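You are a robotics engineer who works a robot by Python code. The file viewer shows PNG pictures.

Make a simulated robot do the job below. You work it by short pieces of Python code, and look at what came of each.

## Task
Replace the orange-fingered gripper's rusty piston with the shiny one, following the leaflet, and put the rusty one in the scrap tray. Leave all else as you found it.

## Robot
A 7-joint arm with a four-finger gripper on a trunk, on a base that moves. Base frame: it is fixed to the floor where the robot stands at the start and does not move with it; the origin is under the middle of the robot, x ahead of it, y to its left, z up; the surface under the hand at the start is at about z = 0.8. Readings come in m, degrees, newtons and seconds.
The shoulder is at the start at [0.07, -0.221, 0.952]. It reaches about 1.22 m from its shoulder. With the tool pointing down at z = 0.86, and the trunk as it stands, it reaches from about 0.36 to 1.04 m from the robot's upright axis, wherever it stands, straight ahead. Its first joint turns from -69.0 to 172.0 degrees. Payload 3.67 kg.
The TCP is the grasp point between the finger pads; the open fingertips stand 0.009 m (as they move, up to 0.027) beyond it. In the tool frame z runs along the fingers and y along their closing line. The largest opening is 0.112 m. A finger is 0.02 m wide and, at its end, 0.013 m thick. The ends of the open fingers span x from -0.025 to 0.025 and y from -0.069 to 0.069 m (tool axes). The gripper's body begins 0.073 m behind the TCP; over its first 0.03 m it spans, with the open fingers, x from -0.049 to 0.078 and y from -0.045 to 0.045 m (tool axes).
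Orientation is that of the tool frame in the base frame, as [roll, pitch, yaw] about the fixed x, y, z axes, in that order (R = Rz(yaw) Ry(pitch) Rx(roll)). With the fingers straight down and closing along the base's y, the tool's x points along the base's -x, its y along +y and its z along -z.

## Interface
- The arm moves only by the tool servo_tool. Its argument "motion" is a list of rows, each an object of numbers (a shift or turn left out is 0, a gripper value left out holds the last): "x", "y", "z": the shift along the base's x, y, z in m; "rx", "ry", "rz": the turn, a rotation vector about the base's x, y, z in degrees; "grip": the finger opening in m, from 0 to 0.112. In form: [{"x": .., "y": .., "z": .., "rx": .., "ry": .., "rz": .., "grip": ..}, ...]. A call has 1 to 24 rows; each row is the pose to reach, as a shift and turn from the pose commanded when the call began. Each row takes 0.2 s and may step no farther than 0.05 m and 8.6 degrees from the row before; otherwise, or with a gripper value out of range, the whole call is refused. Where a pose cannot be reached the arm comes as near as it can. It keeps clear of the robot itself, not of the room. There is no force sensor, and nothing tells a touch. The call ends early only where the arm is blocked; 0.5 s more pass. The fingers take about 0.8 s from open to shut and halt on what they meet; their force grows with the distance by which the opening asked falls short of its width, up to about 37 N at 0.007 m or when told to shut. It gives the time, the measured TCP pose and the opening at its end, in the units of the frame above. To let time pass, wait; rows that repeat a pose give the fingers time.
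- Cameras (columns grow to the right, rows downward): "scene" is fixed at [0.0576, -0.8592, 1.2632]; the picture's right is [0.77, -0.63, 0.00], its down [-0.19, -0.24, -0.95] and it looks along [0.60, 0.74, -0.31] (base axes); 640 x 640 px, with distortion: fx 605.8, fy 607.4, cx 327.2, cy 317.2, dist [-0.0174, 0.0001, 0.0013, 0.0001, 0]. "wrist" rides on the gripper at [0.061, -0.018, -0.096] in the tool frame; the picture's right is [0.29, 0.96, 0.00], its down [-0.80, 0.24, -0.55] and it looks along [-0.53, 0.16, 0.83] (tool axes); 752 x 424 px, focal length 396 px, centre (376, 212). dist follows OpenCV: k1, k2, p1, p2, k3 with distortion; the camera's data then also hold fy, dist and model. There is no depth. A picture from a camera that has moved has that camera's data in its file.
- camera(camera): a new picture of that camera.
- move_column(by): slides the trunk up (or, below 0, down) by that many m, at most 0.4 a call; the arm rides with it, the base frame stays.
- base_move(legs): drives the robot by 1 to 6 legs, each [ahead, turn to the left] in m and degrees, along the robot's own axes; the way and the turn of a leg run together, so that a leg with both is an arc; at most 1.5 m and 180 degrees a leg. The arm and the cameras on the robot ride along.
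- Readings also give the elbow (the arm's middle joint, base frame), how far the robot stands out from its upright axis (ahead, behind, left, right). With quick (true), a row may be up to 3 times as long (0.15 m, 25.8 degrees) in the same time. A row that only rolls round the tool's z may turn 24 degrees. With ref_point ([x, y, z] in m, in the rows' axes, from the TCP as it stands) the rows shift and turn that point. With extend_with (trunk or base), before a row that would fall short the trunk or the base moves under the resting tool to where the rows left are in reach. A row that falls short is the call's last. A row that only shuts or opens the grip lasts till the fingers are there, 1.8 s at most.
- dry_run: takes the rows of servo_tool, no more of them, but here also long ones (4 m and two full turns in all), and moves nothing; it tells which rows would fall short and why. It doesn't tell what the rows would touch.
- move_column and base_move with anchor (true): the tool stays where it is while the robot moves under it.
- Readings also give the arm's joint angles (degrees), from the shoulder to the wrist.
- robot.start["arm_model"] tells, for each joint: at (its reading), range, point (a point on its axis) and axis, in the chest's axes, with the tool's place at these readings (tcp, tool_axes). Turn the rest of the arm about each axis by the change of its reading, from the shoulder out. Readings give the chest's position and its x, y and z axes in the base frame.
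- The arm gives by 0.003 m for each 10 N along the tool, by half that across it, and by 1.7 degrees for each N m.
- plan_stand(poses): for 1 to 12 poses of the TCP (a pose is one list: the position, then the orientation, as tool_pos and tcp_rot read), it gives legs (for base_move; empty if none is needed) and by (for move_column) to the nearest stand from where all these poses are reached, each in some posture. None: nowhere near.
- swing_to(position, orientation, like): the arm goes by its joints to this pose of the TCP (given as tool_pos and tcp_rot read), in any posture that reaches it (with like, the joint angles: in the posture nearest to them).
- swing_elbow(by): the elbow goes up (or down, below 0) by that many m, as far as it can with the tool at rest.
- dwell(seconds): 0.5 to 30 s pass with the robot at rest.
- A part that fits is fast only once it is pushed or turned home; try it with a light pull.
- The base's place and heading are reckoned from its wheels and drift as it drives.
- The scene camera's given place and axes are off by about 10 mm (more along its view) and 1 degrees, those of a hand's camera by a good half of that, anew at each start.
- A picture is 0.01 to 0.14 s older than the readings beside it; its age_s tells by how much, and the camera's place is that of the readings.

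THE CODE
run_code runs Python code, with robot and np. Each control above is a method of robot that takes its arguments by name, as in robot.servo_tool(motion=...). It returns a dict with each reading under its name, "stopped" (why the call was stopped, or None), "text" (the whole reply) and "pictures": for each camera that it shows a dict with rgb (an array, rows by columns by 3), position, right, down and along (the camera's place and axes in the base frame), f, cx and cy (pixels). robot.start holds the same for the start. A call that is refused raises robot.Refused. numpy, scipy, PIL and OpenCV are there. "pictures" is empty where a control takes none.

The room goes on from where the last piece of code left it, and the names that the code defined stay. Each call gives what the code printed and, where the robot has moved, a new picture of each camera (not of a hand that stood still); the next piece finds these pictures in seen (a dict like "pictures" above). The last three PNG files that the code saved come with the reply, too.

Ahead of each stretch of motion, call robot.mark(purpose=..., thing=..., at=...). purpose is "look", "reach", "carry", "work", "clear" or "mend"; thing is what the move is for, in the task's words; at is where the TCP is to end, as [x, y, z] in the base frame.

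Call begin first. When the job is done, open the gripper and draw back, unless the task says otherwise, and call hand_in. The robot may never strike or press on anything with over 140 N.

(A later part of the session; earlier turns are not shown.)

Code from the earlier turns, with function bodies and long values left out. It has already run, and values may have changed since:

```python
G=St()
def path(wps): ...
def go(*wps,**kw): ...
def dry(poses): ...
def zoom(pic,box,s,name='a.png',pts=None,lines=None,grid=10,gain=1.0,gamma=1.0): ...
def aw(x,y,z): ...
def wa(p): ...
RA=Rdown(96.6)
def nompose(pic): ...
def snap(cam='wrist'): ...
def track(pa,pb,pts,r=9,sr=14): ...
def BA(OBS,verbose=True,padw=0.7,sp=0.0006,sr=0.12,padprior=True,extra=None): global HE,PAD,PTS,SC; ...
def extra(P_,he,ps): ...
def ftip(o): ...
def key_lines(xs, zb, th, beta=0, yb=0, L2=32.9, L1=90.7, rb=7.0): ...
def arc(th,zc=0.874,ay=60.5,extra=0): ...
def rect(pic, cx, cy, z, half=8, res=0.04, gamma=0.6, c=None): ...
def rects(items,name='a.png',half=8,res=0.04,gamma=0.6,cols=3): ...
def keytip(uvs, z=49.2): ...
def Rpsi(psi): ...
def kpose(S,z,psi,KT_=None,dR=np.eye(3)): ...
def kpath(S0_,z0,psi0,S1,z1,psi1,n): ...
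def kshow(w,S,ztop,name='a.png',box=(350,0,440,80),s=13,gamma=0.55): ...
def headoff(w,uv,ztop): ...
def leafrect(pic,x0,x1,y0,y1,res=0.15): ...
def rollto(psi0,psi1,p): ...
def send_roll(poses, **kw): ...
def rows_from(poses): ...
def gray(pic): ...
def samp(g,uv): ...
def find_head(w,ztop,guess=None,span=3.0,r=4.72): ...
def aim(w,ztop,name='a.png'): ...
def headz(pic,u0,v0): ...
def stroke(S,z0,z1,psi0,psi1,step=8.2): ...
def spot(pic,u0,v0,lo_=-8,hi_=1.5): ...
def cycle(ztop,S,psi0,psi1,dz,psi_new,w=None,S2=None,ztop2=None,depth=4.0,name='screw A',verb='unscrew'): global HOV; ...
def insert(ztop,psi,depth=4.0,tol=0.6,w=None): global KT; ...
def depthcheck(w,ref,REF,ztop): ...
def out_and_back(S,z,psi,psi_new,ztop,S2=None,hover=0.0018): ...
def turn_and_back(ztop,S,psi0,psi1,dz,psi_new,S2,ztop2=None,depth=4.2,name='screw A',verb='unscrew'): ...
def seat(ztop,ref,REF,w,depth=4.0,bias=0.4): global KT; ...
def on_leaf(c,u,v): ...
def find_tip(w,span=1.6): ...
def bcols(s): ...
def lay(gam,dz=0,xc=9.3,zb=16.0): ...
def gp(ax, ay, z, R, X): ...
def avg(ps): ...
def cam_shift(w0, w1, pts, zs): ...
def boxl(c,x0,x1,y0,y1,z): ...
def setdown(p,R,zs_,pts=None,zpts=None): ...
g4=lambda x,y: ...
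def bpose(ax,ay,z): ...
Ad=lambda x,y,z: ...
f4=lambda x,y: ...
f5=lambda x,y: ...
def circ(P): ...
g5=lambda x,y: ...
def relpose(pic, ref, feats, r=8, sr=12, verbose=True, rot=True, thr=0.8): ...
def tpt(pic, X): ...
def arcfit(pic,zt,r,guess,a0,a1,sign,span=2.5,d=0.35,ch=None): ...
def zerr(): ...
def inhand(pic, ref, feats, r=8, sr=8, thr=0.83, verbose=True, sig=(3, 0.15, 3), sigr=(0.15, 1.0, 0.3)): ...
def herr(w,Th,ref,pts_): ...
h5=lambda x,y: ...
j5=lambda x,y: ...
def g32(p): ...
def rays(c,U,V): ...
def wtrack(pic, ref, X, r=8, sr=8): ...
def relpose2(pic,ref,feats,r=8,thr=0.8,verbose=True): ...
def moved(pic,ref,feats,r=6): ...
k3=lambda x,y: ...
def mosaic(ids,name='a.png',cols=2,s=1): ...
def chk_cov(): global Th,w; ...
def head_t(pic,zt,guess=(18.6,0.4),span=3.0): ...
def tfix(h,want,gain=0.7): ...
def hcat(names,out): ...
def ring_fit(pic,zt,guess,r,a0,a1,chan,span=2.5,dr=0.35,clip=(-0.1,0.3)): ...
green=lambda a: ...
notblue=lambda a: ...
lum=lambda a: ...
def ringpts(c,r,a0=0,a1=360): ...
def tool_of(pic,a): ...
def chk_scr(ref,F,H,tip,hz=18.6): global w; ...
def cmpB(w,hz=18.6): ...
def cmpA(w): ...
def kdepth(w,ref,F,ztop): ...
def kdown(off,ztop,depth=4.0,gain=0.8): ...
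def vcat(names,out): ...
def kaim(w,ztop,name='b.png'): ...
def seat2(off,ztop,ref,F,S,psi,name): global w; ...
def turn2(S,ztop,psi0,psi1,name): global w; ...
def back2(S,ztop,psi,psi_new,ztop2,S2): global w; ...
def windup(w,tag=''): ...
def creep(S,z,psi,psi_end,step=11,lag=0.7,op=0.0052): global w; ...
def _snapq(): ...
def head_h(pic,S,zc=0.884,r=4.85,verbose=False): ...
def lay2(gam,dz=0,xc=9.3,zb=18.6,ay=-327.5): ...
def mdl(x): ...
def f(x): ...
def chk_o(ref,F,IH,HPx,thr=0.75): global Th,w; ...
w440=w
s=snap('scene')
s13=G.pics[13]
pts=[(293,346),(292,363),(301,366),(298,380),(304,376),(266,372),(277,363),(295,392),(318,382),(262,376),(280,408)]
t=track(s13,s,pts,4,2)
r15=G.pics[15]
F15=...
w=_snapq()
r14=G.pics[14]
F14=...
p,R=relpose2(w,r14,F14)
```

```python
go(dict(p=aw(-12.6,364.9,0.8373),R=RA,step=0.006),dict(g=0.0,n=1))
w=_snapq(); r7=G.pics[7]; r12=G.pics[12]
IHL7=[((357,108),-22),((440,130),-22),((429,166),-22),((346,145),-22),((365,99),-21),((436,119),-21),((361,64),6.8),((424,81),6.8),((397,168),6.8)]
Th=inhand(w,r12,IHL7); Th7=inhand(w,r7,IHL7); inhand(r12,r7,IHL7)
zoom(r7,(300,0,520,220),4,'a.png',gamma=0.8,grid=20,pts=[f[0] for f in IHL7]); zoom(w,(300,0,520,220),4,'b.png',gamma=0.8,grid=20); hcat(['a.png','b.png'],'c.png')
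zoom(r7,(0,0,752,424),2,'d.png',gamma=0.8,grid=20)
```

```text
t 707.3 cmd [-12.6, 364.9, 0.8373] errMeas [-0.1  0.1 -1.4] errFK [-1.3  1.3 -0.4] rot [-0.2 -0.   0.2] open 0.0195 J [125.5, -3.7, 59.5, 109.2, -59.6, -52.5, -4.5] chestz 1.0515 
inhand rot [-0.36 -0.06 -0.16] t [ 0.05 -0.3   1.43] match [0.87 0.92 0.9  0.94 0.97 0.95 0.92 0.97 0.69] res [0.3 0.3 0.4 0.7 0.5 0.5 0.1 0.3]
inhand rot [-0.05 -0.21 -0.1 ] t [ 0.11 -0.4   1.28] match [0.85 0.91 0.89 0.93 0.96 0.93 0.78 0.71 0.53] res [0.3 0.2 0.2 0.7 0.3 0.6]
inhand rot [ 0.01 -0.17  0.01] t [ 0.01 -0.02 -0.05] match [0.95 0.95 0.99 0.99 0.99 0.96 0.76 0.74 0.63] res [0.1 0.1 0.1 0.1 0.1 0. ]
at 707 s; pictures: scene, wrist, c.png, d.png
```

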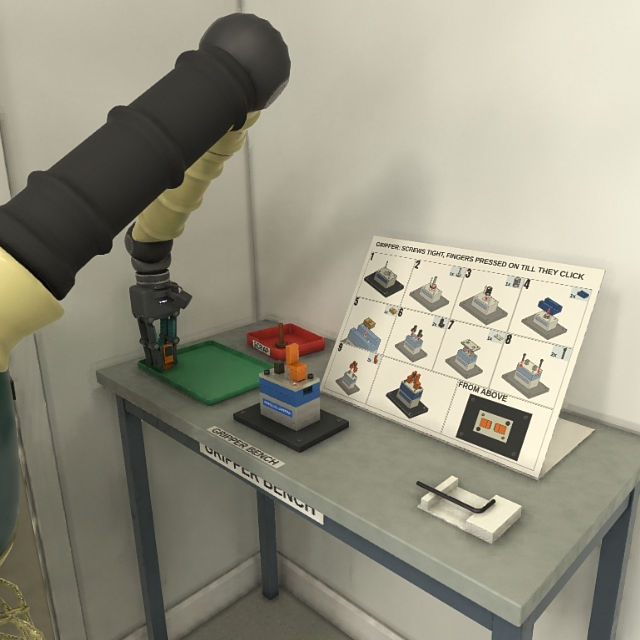

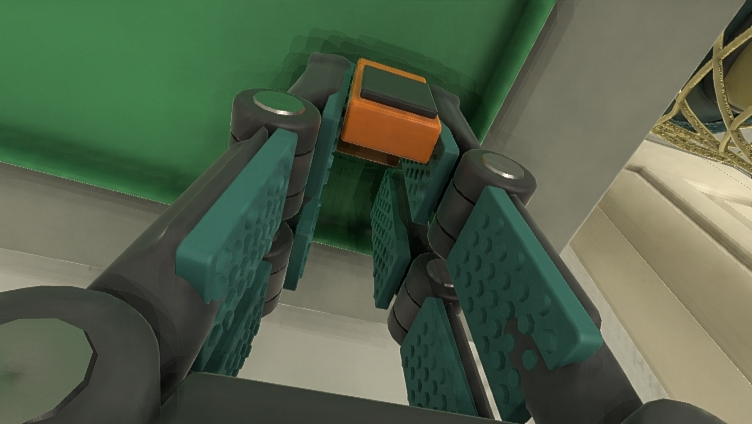

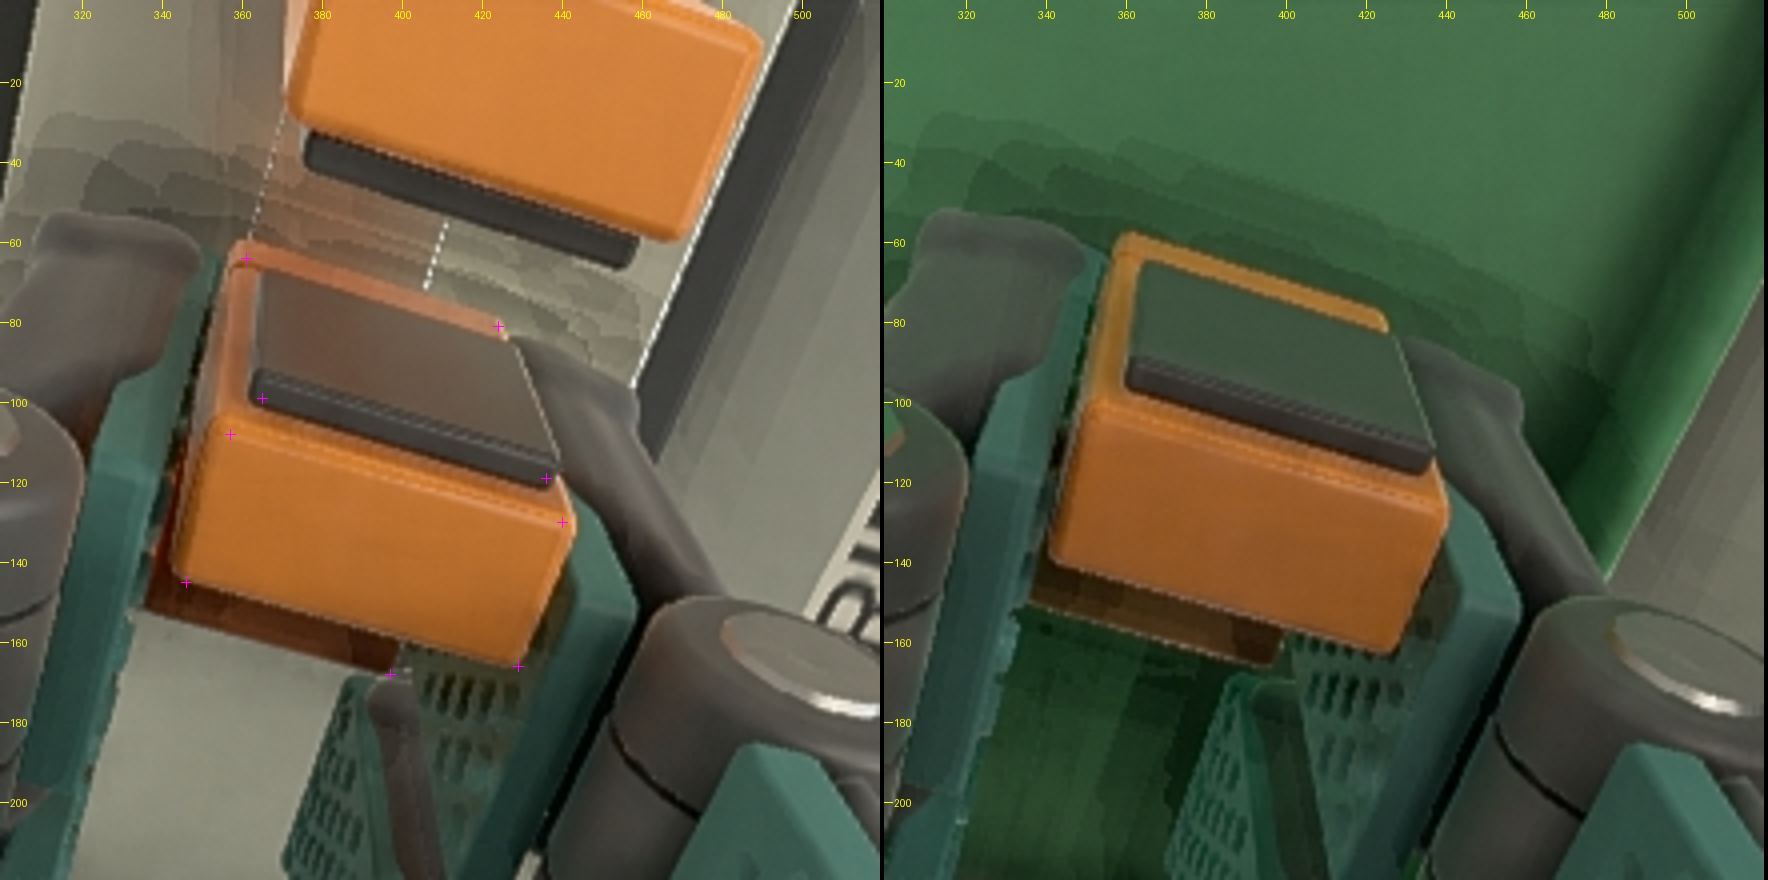

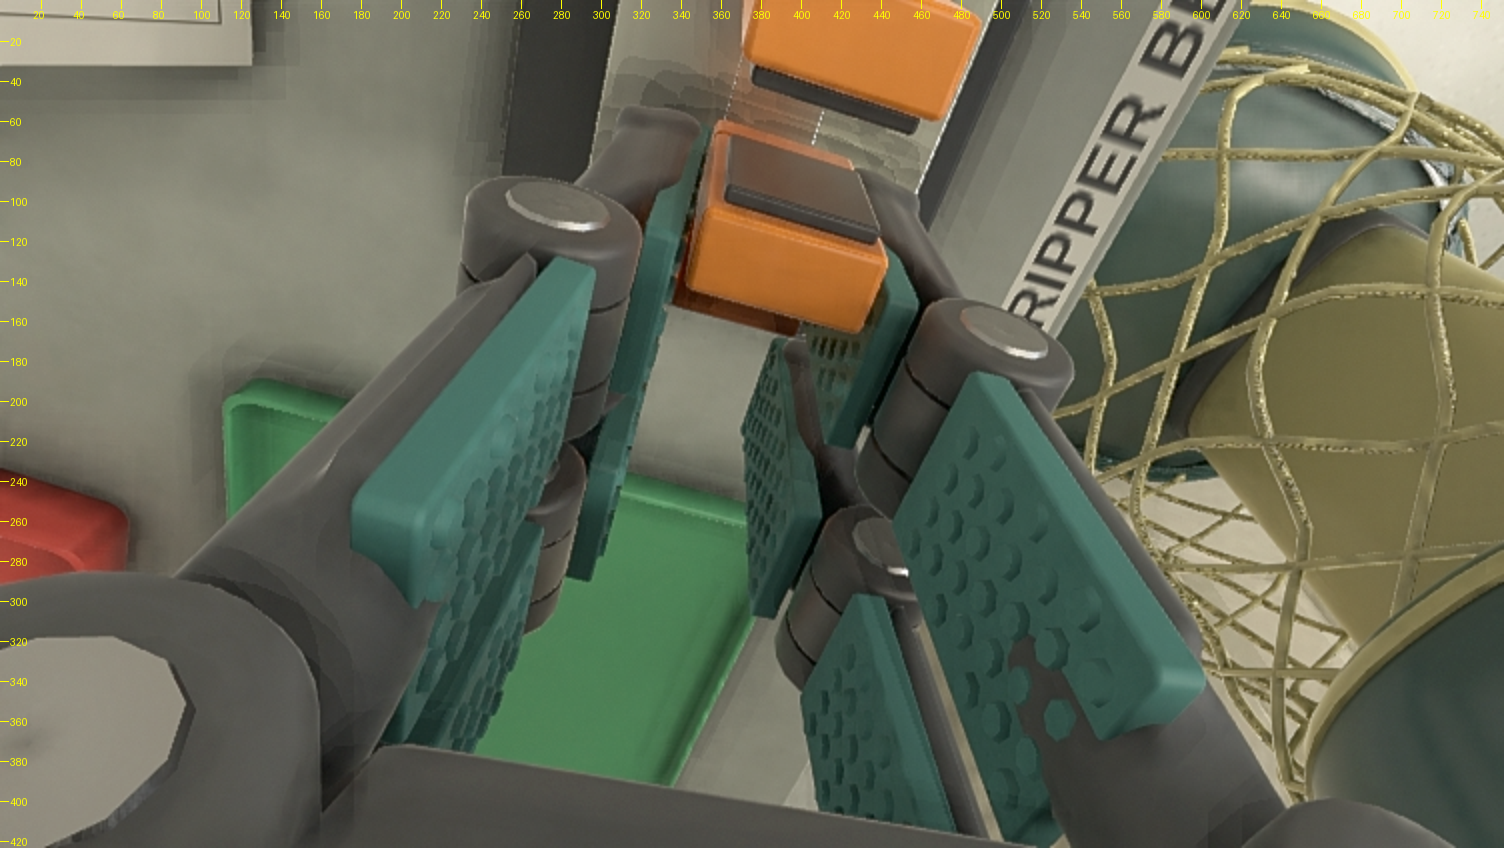

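```python
robot.mark(purpose='carry',thing='left orange finger to the left jaw',at=list(aw(0.0,35.9,0.9201)))
wps=[dict(p=aw(-12.6,364.0,0.862),R=RA,step=0.015),dict(p=aw(-11,335,0.905),R=RA,step=0.03),dict(p=aw(-3,130,0.952),R=RA,step=0.045),dict(p=aw(-0.3,55,0.950),R=RA,step=0.028),dict(p=aw(0,37,0.9465),R=RA,step=0.01),dict(p=aw(0,36.2,0.941),R=RA,step=0.004)]
go(*wps)
F7=[((125,31),0.803),((109,10),0.815),((115,196),0.816),((130,190),0.816),((60,258),0.826),((525,143),0.8006),((540,115),0.8006),((552,90),0.8006),((567,62),0.8006),((590,22),0.8006),((350,252),0.812)]
IHL7=[((354,104),-22),((440,130),-22),((429,164),-22),((345,143),-22),((365,97),-21),((436,119),-21),((397,104),-21),((385,156),-22),((361,63),6.8),((424,81),6.8)]
HPL=[[13,0,31.3],[3,9,31.3],[3,-9,31.3],[27,0,-22]]
e=chk_o(r7,F7,IHL7,HPL)
```

```text
t 711.0 cmd [-0.0, 36.2, 0.941] errMeas [-0.7 -0.1  1.3] errFK [-0.1  1.4  1.7] rot [-0.1 -0.1  0. ] open 0.0195 J [136.2, 34.8, 51.2, 125.0, -62.3, -64.4, -25.8] chestz 1.0518 
rel2 444 to 7 dA [ 0.77  1.4  23.6 ] drot [-0.32  0.25  0.02] match [0.96 0.91 0.94 0.96 0.94 0.99 0.99 0.98 0.99 0.99 0.98] res [0.4 0.2 0.1 0.6 2.3 0.  0.  0.1 0.  0.1 1.1]
inhand rot [ 0.04  0.64 -0.23] t [-0.13 -0.19  1.91] match [0.86 0.92 0.94 0.92 0.96 0.93 0.98 0.98 0.5  0.69] res [1.8 0.6 0.1 0.1 1.3 0.3 4.9 1.8]
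444 [[0.8, 0.81, 21.6], [0.75, 0.77, 21.47], [0.75, 0.85, 21.4], [1.05, 1.71, 21.83]] zerr [1.3 1.7]
at 711 s; pictures: scene, wrist
```

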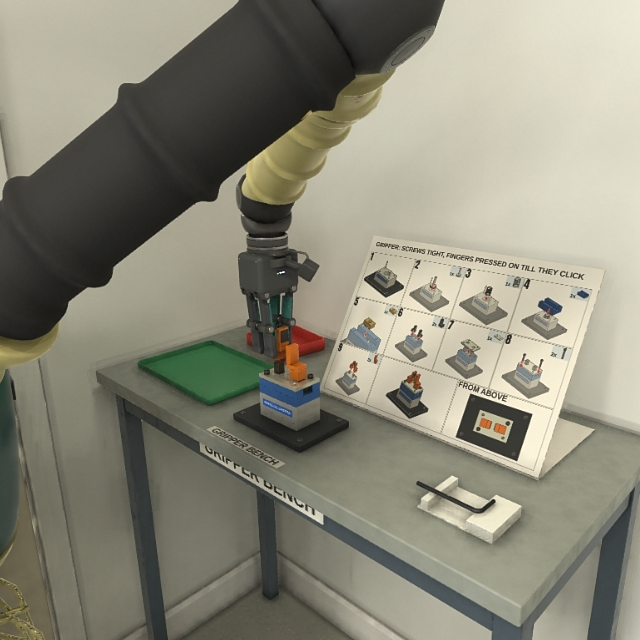

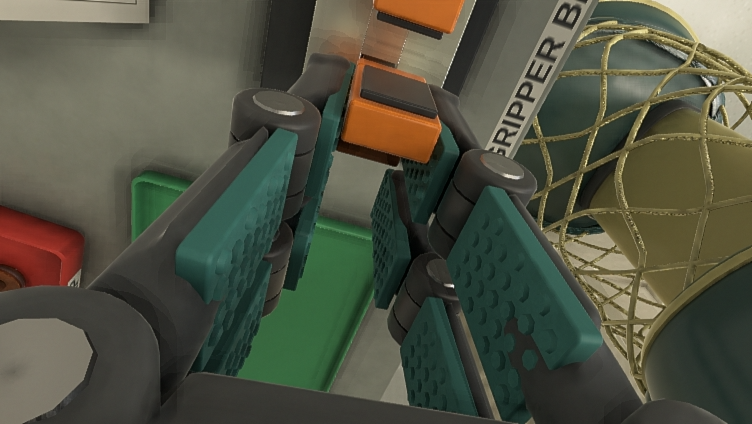

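```python
w444=w
inhand(w,G.pics[443],IHL7)
IHL=[((440,130),-22),((429,164),-22),((345,143),-22),((365,97),-21),((436,119),-21),((397,104),-21),((385,156),-22),((357,108),-22)]
for ref in (r7,r12):
    Th=inhand(w,ref,IHL,sigr=(0.15,0.2,0.3)); print(herr(w,Th,r7,HPL).round(2).tolist())
F7b=[f for i,f in enumerate(F7) if i not in (4,10)]
r9=G.pics[9]; relpose2(r9,r7,F7b)
relpose2(w,r7,F7b); print(herr(w,Th,r7,HPL).round(2).tolist())
# right finger as a near reference
FR=[((376,38),0.94),((457,62),0.94),((470,57),0.941),((373,27),0.941)]
relpose2(w,r7,F7b+FR); print(herr(w,Th,r7,HPL).round(2).tolist())
```

```text
inhand rot [-0.03  0.13 -0.01] t [-0.    0.02  0.04] match [0.98 0.97 0.98 0.98 0.99 0.99 0.99 0.77 0.66 0.37] res [0.  0.  0.1 0.2 0.1 0.  0.1]
inhand rot [-0.01 -0.    0.02] t [ 0.12 -0.37  1.26] match [0.92 0.94 0.92 0.96 0.93 0.98 0.98 0.88] res [0.3 0.1 0.9 0.5 0.3 5.1 1.3 0.4]
[[1.01, 1.1, 22.42], [1.01, 1.1, 22.4], [1.01, 1.1, 22.32], [1.25, 1.4, 22.49]]
inhand rot [-0.03 -0.02 -0.14] t [ 0.   -0.34  1.55] match [0.9  0.94 0.93 0.97 0.94 0.98 0.97 0.87] res [0.2 0.3 0.9 0.5 0.5 2.  1.1 0.6]
[[0.92, 1.23, 22.13], [0.89, 1.2, 22.12], [0.89, 1.26, 22.03], [1.22, 1.51, 22.2]]
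rel2 9 to 7 dA [ 0.59 -0.29 13.27] drot [-0.08  0.1   0.03] match [0.98 0.93 0.95 0.97 0.99 0.99 0.99 0.99 0.99] res [0.2 0.  0.1 1.  0.1 0.  0.  0.  0.1]
rel2 444 to 7 dA [ 0.41  1.15 23.61] drot [-0.23  0.14 -0.02] match [0.96 0.92 0.95 0.97 0.99 0.99 0.98 0.99 0.99] res [0.5 0.1 0.1 0.9 0.  0.  0.1 0.  0. ]
[[0.61, 1.03, 22.11], [0.58, 1.01, 22.1], [0.58, 1.05, 22.05], [0.79, 1.23, 22.16]]
rel2 444 to 7 dA [ 0.27  0.34 23.52] drot [ 0.09  0.12 -0.04] match [0.96 0.83 0.95 0.97 0.99 0.99 0.98 0.98 0.98 0.87 0.95 0.12 0.92] res [0.6 0.2 0.2 1.  0.1 0.  0.1 0.1 0.2 0.1 0.3 0.2]
[[0.48, 0.4, 21.95], [0.46, 0.39, 22.0], [0.46, 0.42, 21.95], [0.64, 0.31, 21.93]]
at 711 s; pictures: none, as the robot has not moved
```

```python
def chk_l():
    global w,Th
    w=_snapq(); relpose2(w,r7,F7b+FR[:2]+FR[3:]); Th=inhand(w,r12,IHL,sigr=(0.15,0.2,0.3)); e_=herr(w,Th,r7,HPL); print(w['id'],e_.round(2).tolist(),'zerr',np.round(zerr(),1)); return e_
go(dict(p=aw(-0.25,35.5,0.9365),R=RA,step=0.0023))
e=chk_l()
```

```text
t 711.7 cmd [-0.25, 35.5, 0.9365] errMeas [-1.1  0.2  0.6] errFK [-0.7  2.3  0.7] rot [-0.2  0.   0.1] open 0.0195 J [135.9, 34.6, 50.9, 125.2, -62.7, -64.0, -25.6] chestz 1.0518 
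rel2 445 to 7 dA [ 0.28  0.45 18.73] drot [ 0.09  0.12 -0.05] match [0.97 0.86 0.96 0.97 0.99 0.99 0.98 0.99 0.97 0.91 0.94 0.92] res [0.3 0.2 0.1 0.9 0.1 0.  0.1 0.  0.3 0.1 0.1 0.1]
inhand rot [-0.03 -0.02 -0.14] t [ 0.   -0.34  1.55] match [0.89 0.94 0.93 0.96 0.94 0.98 0.97 0.88] res [0.2 0.3 0.9 0.5 0.5 2.1 1.2 0.6]
445 [[0.49, 0.51, 17.16], [0.47, 0.49, 17.2], [0.47, 0.52, 17.16], [0.64, 0.41, 17.14]] zerr [0.6 0.7]
at 712 s; pictures: scene, wrist
```

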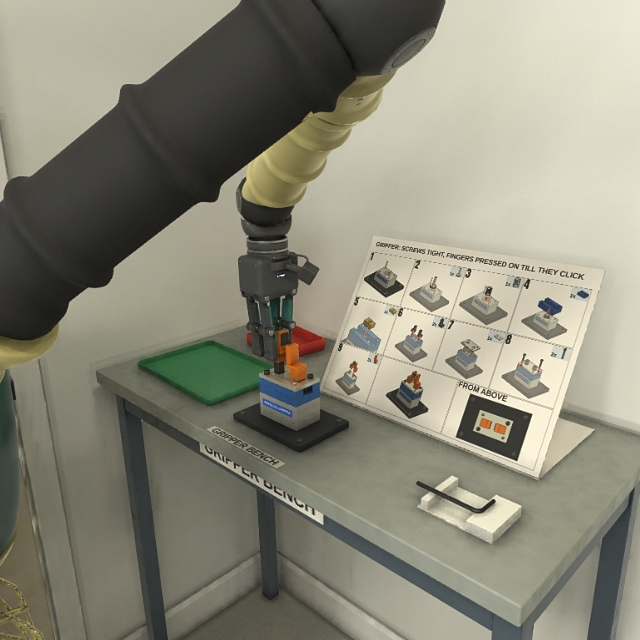

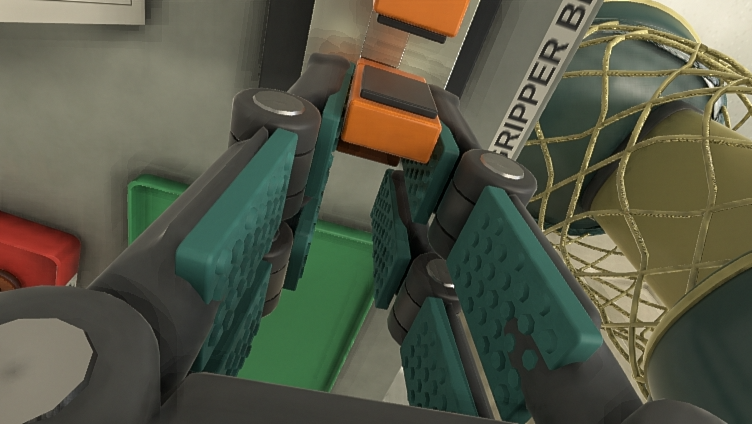

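```python
go(dict(p=aw(-0.35,34.7,0.9355),R=RA,n=1),dict(p=aw(-0.45,34.5,0.9295),R=RA,step=0.0016))
e=chk_l()
```

```text
t 713.1 cmd [-0.45, 34.5, 0.9295] errMeas [0.5 0.4 1.4] errFK [-0.4  1.6  1.2] rot [-0.2 -0.   0.1] open 0.0195 J [135.6, 34.6, 50.4, 125.4, -63.3, -63.4, -25.4] chestz 1.0518 
rel2 446 to 7 dA [ 0.07 -0.59 12.02] drot [ 0.05  0.09 -0.04] match [0.98 0.93 0.96 0.97 0.99 0.99 0.99 0.99 0.98 0.91 0.95 0.95] res [0.4 0.1 0.1 1.2 0.1 0.1 0.1 0.  0.2 0.2 0.1 0. ]
inhand rot [-0.03 -0.01 -0.12] t [ 0.01 -0.34  1.53] match [0.89 0.94 0.93 0.97 0.94 0.99 0.97 0.88] res [0.2 0.3 0.9 0.6 0.5 2.  1.1 0.6]
446 [[0.29, -0.57, 10.48], [0.28, -0.59, 10.51], [0.28, -0.56, 10.47], [0.43, -0.62, 10.47]] zerr [1.4 1.2]
at 713 s; pictures: scene, wrist
```

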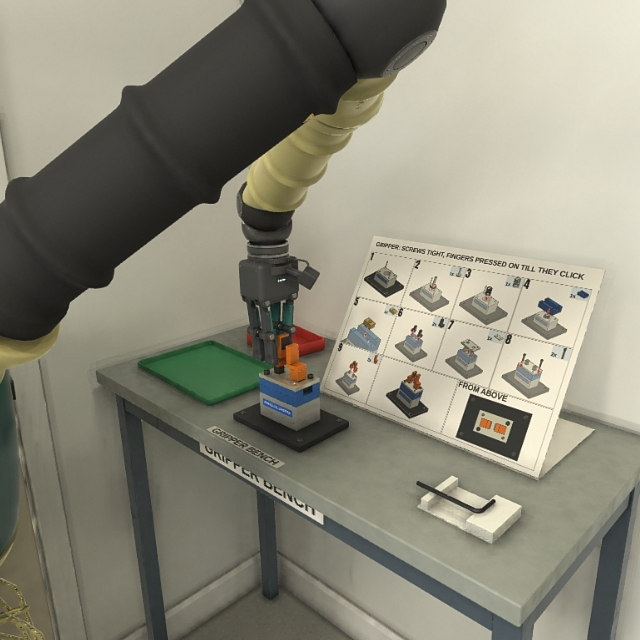

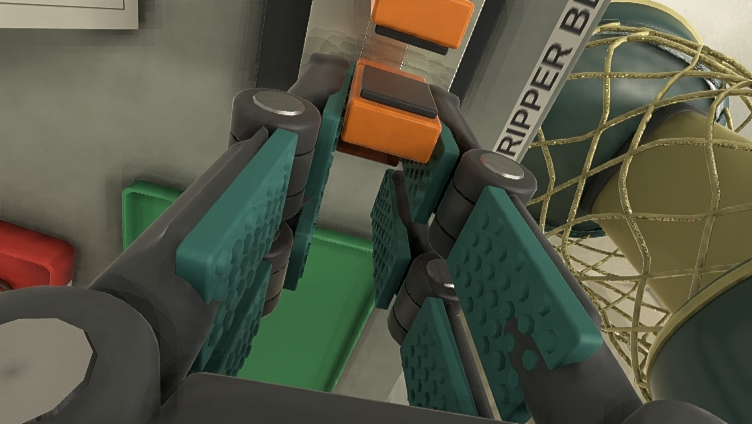

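```python
robot.mark(purpose='work',thing='left orange finger: press it home till it clicks',at=list(aw(-0.45,34.8,0.9095)))
go(dict(p=aw(-0.45,34.8,0.9205),R=RA,step=0.0018),dict(p=aw(-0.5,34.8,0.9093),R=RA,step=0.0023))
e=chk_l()
```

```text
t 715.5 cmd [-0.5, 34.8, 0.9093] errMeas [-0.6  1.   8.7] errFK [1.5 1.6 8.6] rot [-0.3 -0.5  0.1] open 0.0195 J [134.6, 34.3, 50.0, 125.7, -65.2, -62.4, -24.3] chestz 1.0531 
rel2 447 to 7 dA [0.37 0.37 0.73] drot [-0.1  -0.44 -0.03] match [0.97 0.88 0.97 0.98 0.99 0.99 0.98 0.99 0.97 0.96 0.96 0.95] res [0.2 0.3 0.2 0.2 0.1 0.1 0.  0.  0.2 0.1 0.1 0.1]
inhand rot [-0.03  0.05 -0.05] t [ 0.05 -0.32  1.4 ] match [0.88 0.94 0.94 0.95 0.94 0.98 0.97 0.85] res [0.7 0.2 1.2 0.6 0.3 2.2 1.1 0.3]
447 [[0.9, 0.22, -0.65], [0.9, 0.22, -0.74], [0.9, 0.23, -0.61], [0.52, 0.36, -0.62]] zerr [8.7 8.6]
at 716 s; pictures: scene, wrist
```

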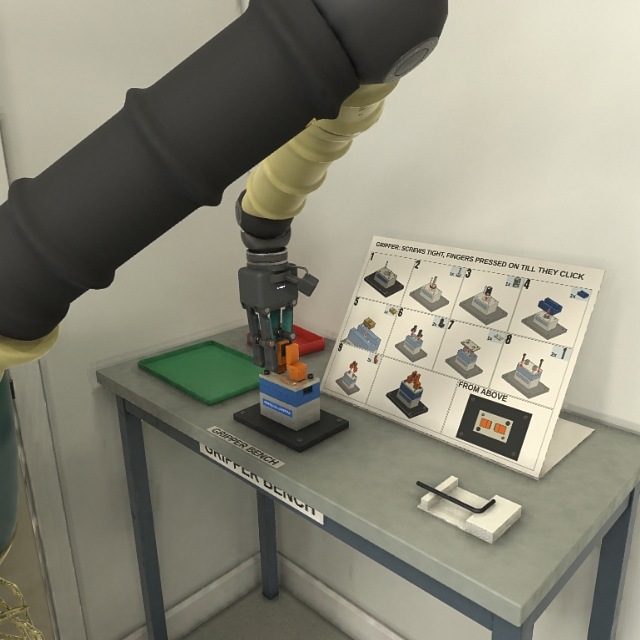

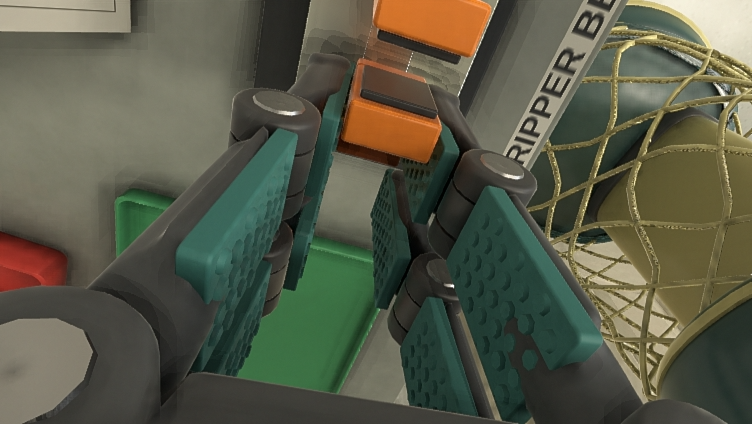

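```python
w447=w
robot.mark(purpose='work',thing='left orange finger: light pull to check that it holds',at=list(aw(-0.5,35.1,0.9208)))
go(dict(p=aw(-0.5,35.1,0.918),R=RA,step=0.004),dict(p=aw(-0.5,35.1,0.9208),R=RA,step=0.001))
e=chk_l()
```

```text
t 717.3 cmd [-0.5, 35.1, 0.9208] errMeas [0.5 1.  3.3] errFK [0.4 1.8 1. ] rot [-0.1  0.   0.1] open 0.0195 J [134.8, 34.4, 50.2, 125.5, -64.2, -62.8, -24.9] chestz 1.0521 
rel2 448 to 7 dA [0.65 0.15 4.29] drot [ 0.07  0.09 -0.06] match [0.98 0.83 0.95 0.97 0.99 0.99 1.   0.99 0.99 0.93 0.96 0.92] res [0.2 0.2 0.1 0.4 0.  0.1 0.  0.1 0.1 0.  0.1 0. ]
inhand rot [-0.04  0.01  0.01] t [ 0.1  -0.31  1.3 ] match [0.91 0.93 0.95 0.96 0.96 0.98 0.97 0.87] res [0.6 0.2 1.1 0.7 0.2 2.3 1.3 0.6]
448 [[0.87, 0.08, 2.97], [0.88, 0.09, 3.0], [0.88, 0.07, 2.96], [0.97, 0.03, 2.96]] zerr [3.3 1. ]
at 717 s; pictures: scene, wrist
```

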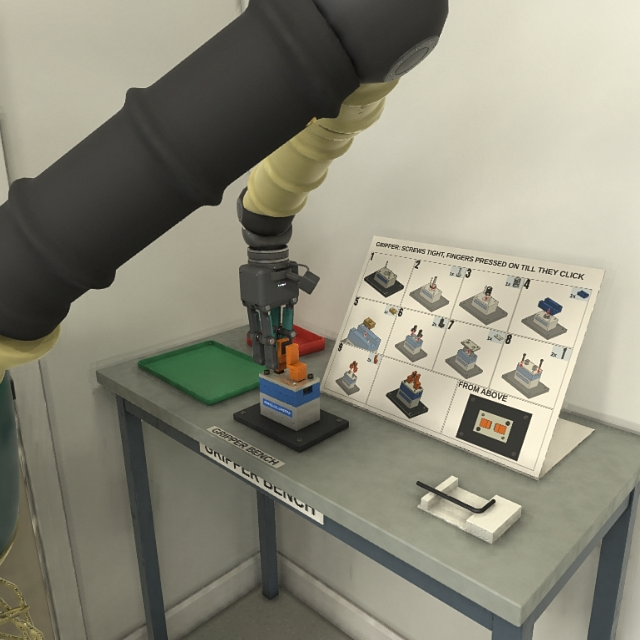

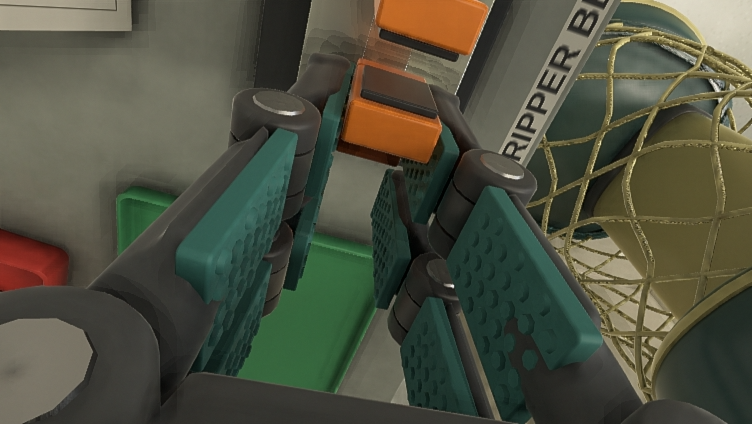

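```python
robot.mark(purpose='work',thing='left orange finger: lift clear and press home again',at=list(aw(-0.5,34.9,0.9055)))
go(dict(p=aw(-0.7,35.1,0.9365),R=RA,step=0.004))
e=chk_l()
```

```text
t 718.4 cmd [-0.7, 35.1, 0.9365] errMeas [-0.5  1.8  0.9] errFK [0.6 1.7 0.6] rot [-0.2  0.  -0. ] open 0.0195 J [136.0, 34.6, 50.7, 125.1, -62.6, -63.9, -25.7] chestz 1.052 
rel2 449 to 7 dA [ 0.53  0.24 19.12] drot [ 0.09  0.13 -0.05] match [0.98 0.91 0.95 0.96 0.99 0.99 0.99 0.99 0.98 0.91 0.94 0.91] res [0.5 0.3 0.2 0.4 0.  0.  0.1 0.1 0.2 0.1 0.2 0.1]
inhand rot [-0.05 -0.    0.01] t [ 0.12 -0.32  1.24] match [0.92 0.93 0.95 0.95 0.96 0.98 0.97 0.88] res [0.5 0.3 1.1 0.7 0.2 2.4 1.3 0.7]
449 [[0.73, 0.18, 17.86], [0.74, 0.19, 17.9], [0.74, 0.17, 17.85], [0.88, 0.09, 17.84]] zerr [0.9 0.6]
at 718 s; pictures: scene, wrist
```

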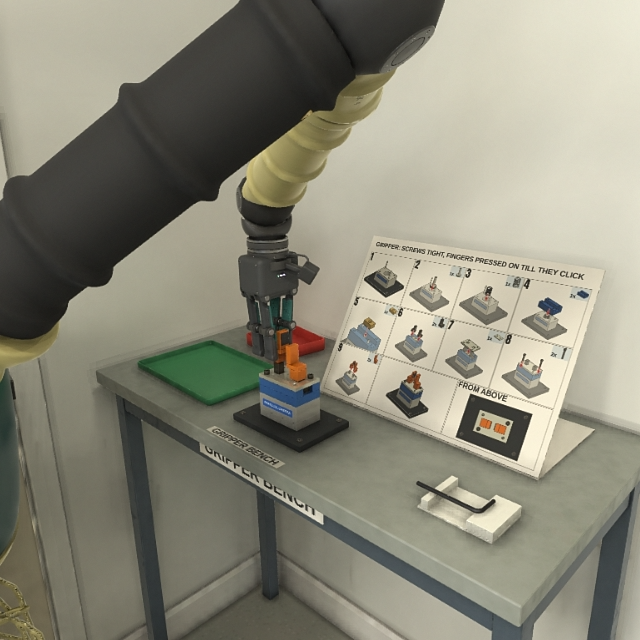

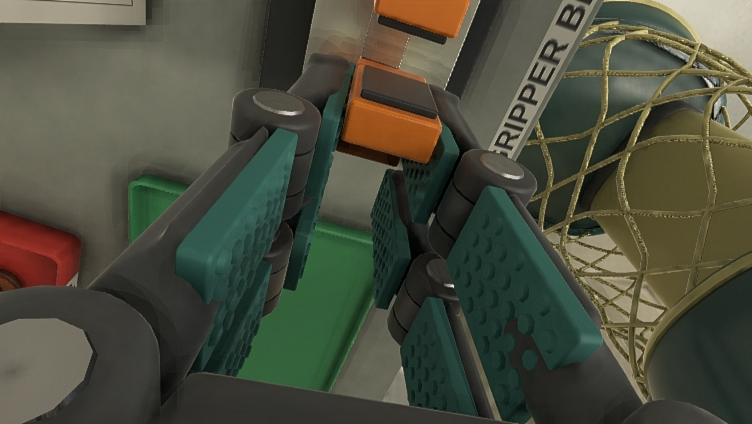

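```python
go(dict(p=aw(-0.8,34.7,0.9345),R=RA,n=1),dict(p=aw(-0.8,34.6,0.929),R=RA,step=0.0019))
e=chk_l()
if e[0,2]<11.5:
    go(dict(p=aw(-0.8,34.7,0.9205),R=RA,step=0.0022),dict(p=aw(-0.9,34.6,0.9055),R=RA,step=0.0025))
    e=chk_l()
```

```text
t 719.4 cmd [-0.8, 34.6, 0.929] errMeas [ 0.1  1.4 -0.4] errFK [ 0.2  2.1 -0.8] rot [-0.1  0.   0. ] open 0.0195 J [135.5, 34.4, 50.2, 125.4, -63.4, -63.1, -25.3] chestz 1.052 
rel2 450 to 7 dA [ 0.22 -0.1  10.3 ] drot [ 0.06  0.11 -0.06] match [0.97 0.95 0.95 0.97 0.97 0.98 0.99 0.98 0.98 0.92 0.96 0.95] res [0.3 0.2 0.2 0.3 0.1 0.1 0.1 0.  0.1 0.1 0.1 0.1]
inhand rot [-0.05 -0.    0.04] t [ 0.12 -0.32  1.25] match [0.91 0.93 0.95 0.95 0.96 0.99 0.97 0.87] res [0.5 0.2 1.1 0.6 0.2 2.3 1.3 0.7]
450 [[0.43, -0.19, 9.03], [0.44, -0.17, 9.07], [0.44, -0.2, 9.02], [0.55, -0.24, 9.02]] zerr [-0.4 -0.8]
 t 721.8 cmd [-0.9, 34.6, 0.9055] errMeas [ 0.6  2.9 13.5] errFK [ 1.1  2.4 12.3] rot [-0.4 -0.5  0.2] open 0.0195 J [134.8, 34.1, 49.8, 125.8, -65.1, -62.2, -24.4] chestz 1.0536 
rel2 451 to 7 dA [0.25 0.5  0.74] drot [-0.13 -0.52  0.02] match [0.99 0.9  0.95 0.97 0.99 0.99 0.98 0.99 0.98 0.94 0.98 0.93] res [0.2 0.2 0.1 0.3 0.1 0.1 0.  0.  0.1 0.  0.1 0.1]
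inhand rot [-0.05 -0.08 -0.16] t [ 0.06 -0.22  1.39] match [0.9  0.93 0.95 0.94 0.94 0.97 0.97 0.83] res [0.6 0.1 0.9 0.4 0.1 5.7 2.  0.1]
451 [[0.68, 0.45, -0.6], [0.65, 0.42, -0.68], [0.65, 0.47, -0.53], [0.29, 0.49, -0.59]] zerr [13.5 12.3]
at 722 s; pictures: scene, wrist
```

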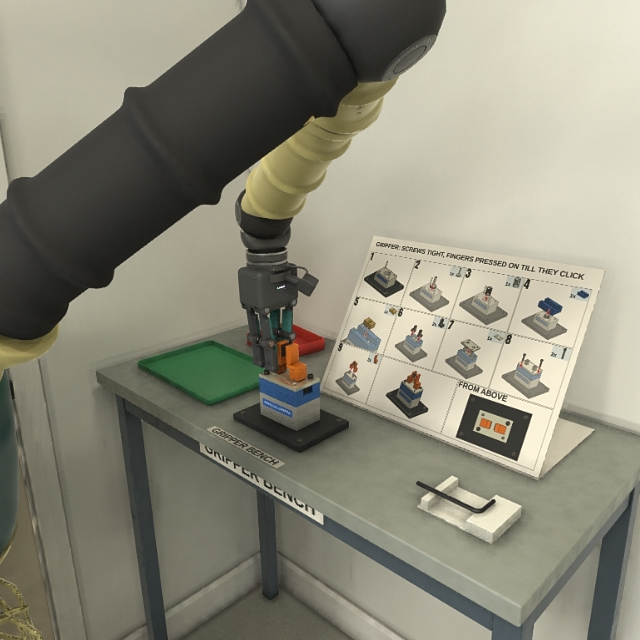

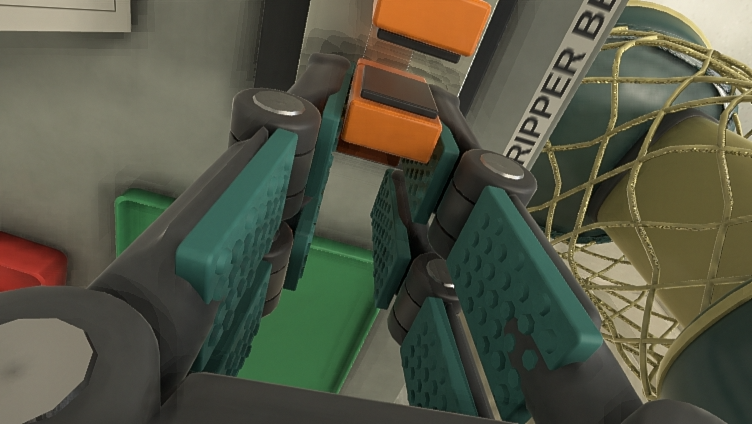

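```python
w451=w
robot.mark(purpose='work',thing='left orange finger: light pull to check that it holds',at=list(aw(-0.7,35.0,0.9200)))
go(dict(p=aw(-0.7,35.0,0.9172),R=RA,step=0.003))
e=chk_l()
```

```text
t 722.8 cmd [-0.7, 35.0, 0.9172] errMeas [0.7 2.2 1.9] errFK [0.3 1.9 1.7] rot [-0.  -0.4  0.2] open 0.0195 J [134.9, 34.3, 49.8, 125.8, -64.7, -62.1, -24.7] chestz 1.053 
rel2 452 to 7 dA [0.44 0.22 0.82] drot [ 0.12 -0.26  0.02] match [0.99 0.94 0.96 0.98 0.99 0.99 0.99 0.99 0.99 0.96 0.97 0.93] res [0.1 0.1 0.1 0.2 0.  0.1 0.  0.  0.  0.1 0.2 0.1]
inhand rot [-0.01  0.03 -0.28] t [-0.   -0.2   1.69] match [0.89 0.93 0.94 0.96 0.9  0.97 0.97 0.84] res [0.7 0.3 0.8 0.6 0.2 1.6 0.8 0.4]
452 [[0.71, 0.26, -0.91], [0.66, 0.22, -0.93], [0.66, 0.31, -0.86], [0.56, 0.18, -0.94]] zerr [1.9 1.7]
at 723 s; pictures: scene, wrist
```

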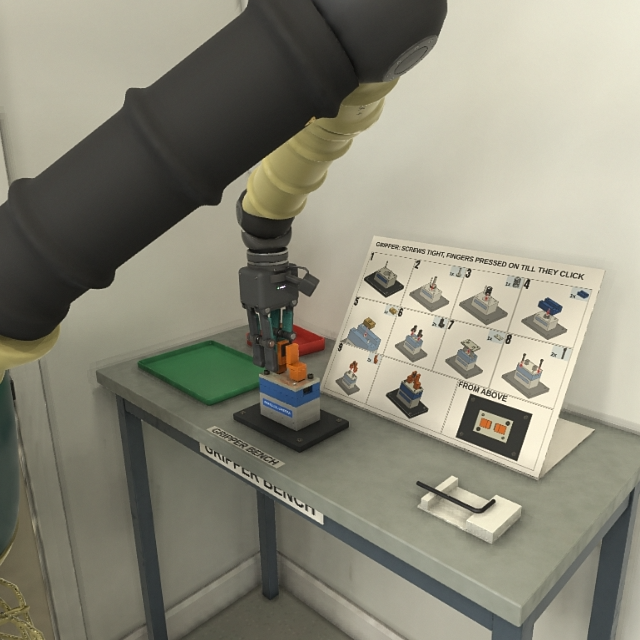

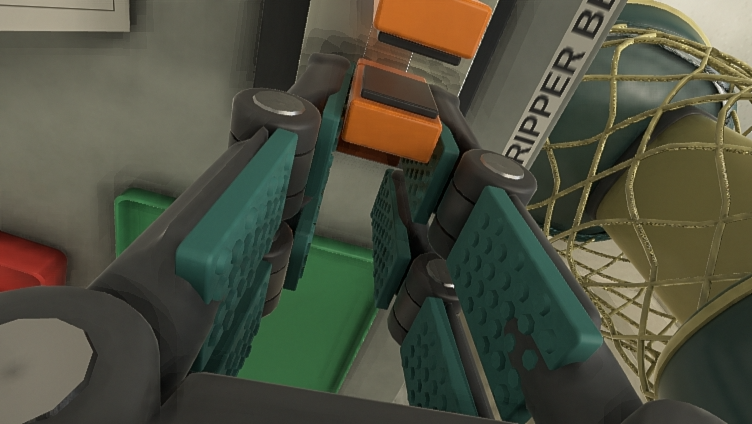

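```python
go(dict(p=aw(-0.7,35.0,0.9196),R=RA,step=0.0008))
e=chk_l()
```

```text
t 723.5 cmd [-0.7, 35.0, 0.9196] errMeas [ 1.8 -0.1 -0.9] errFK [ 0.6  1.1 -0.1] rot [-0.1 -0.3  0.1] open 0.0195 J [135.0, 34.3, 49.7, 125.7, -64.5, -62.2, -24.8] chestz 1.0532 
rel2 453 to 7 dA [ 0.52 -0.64  1.18] drot [ 0.05 -0.13  0.  ] match [0.99 0.95 0.96 0.98 0.99 0.99 1.   1.   0.99 0.95 0.97 0.9 ] res [0.1 0.1 0.  0.1 0.1 0.1 0.  0.  0.1 0.2 0.  0.1]
inhand rot [-0.03  0.01 -0.2 ] t [ 0.13 -0.29  1.4 ] match [0.9  0.93 0.94 0.96 0.91 0.97 0.97 0.84] res [0.8 0.3 1.2 0.3 0.2 1.4 0.6 0. ]
453 [[0.81, -0.75, -0.23], [0.78, -0.78, -0.24], [0.78, -0.72, -0.21], [0.77, -0.78, -0.24]] zerr [-0.9 -0.1]
at 724 s; pictures: scene, wrist
```

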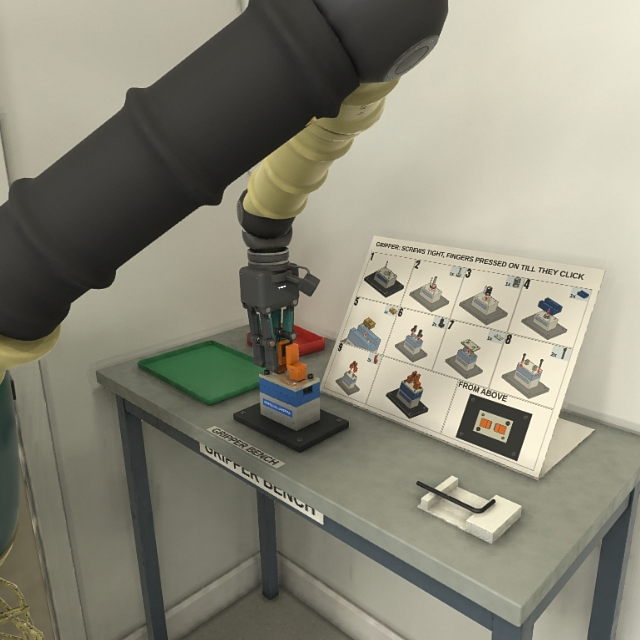

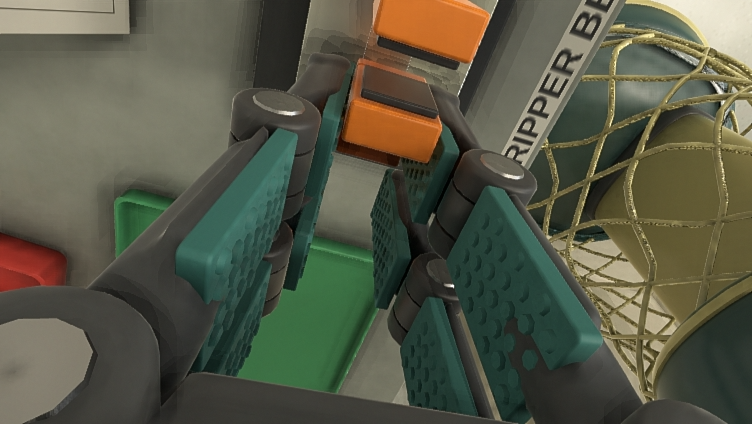

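```python
go(dict(p=aw(-0.7,35.3,0.9205),R=RA,n=2))
e=chk_l()
```

```text
t 724.1 cmd [-0.7, 35.3, 0.9205] errMeas [ 1.9 -0.2 -1.7] errFK [ 0.3  0.9 -1.1] rot [-0.2 -0.2  0.1] open 0.0195 J [135.0, 34.2, 49.7, 125.7, -64.5, -62.3, -24.8] chestz 1.0528 
rel2 454 to 7 dA [ 0.53 -0.56  1.19] drot [ 0.02 -0.12  0.  ] match [0.99 0.94 0.96 0.98 0.99 0.99 1.   1.   0.99 0.94 0.97 0.91] res [0.1 0.1 0.1 0.2 0.1 0.1 0.  0.  0.2 0.1 0.1 0. ]
inhand rot [-0.01  0.02 -0.27] t [-0.   -0.2   1.72] match [0.9  0.93 0.94 0.95 0.91 0.97 0.97 0.83] res [0.8 0.3 0.8 0.5 0.1 1.6 0.8 0.3]
454 [[0.71, -0.57, -0.54], [0.66, -0.62, -0.56], [0.66, -0.53, -0.53], [0.68, -0.57, -0.54]] zerr [-1.7 -1.1]
at 724 s; pictures: scene, wrist
```

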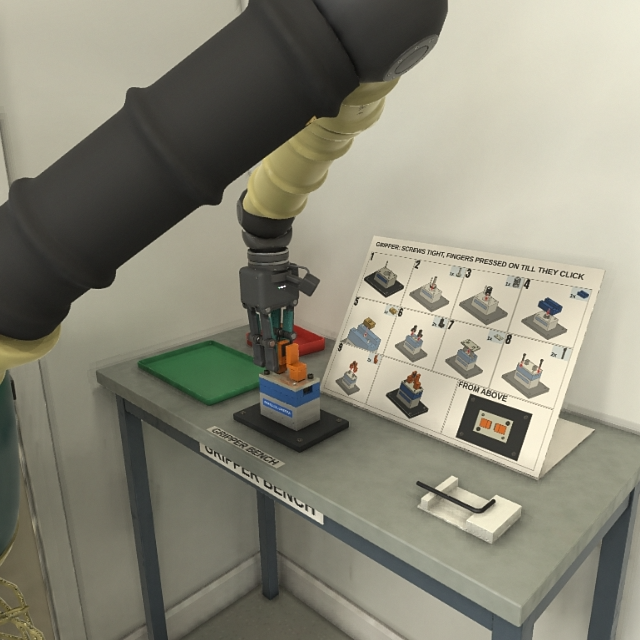

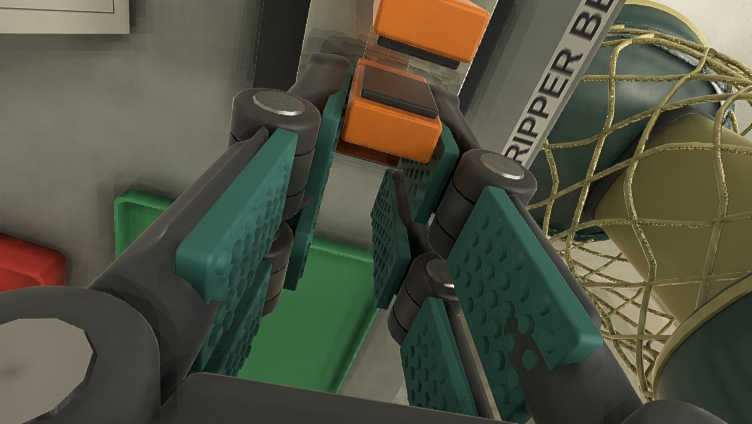

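```python
robot.mark(purpose='clear',thing='left orange finger',at=list(aw(-110,60,1.06)))
go(dict(p=aw(-0.7,35.5,0.9180),R=RA,n=1),dict(g=0.037,n=1),dict(p=aw(-0.5,36.0,0.98),R=RA,step=0.025),quiet=True)
wA=_snapq()
wps=[dict(p=aw(-25,42,1.02),R=RA,step=0.04,g=0.07),dict(p=aw(-110,60,1.06),R=RA,step=0.04,g=0.1)]
print(dry(path(wps)[:24]))
go(*wps)
wB=_snapq(); sE=snap('scene')
s0=G.pics[3]
zoom(robot.start['pictures']['scene'],(225,315,360,455),6,'a.png',gamma=0.8); zoom(sE,(225,315,360,455),6,'b.png',gamma=0.8); hcat(['a.png','b.png'],'c.png')
mosaic([wA['id']],'m.png',1,1.5)
```

```text
every row is in reach
{'stopped': None, 'text': 'every row is in reach', 'every row is in reach': '', 'pictures': {}}
 t 727.4 cmd [-110.0, 60.0, 1.06] errMeas [-0.  -1.1 -2.1] errFK [-1.9  0.1 -2.4] rot [-0.1 -0.1  0.1] open 0.0999 J [148.6, 38.5, 59.4, 132.8, -49.3, -71.8, -21.7] chestz 1.053 
pic 457 scene
at 727 s; pictures: scene, wrist, c.png, m.png
```

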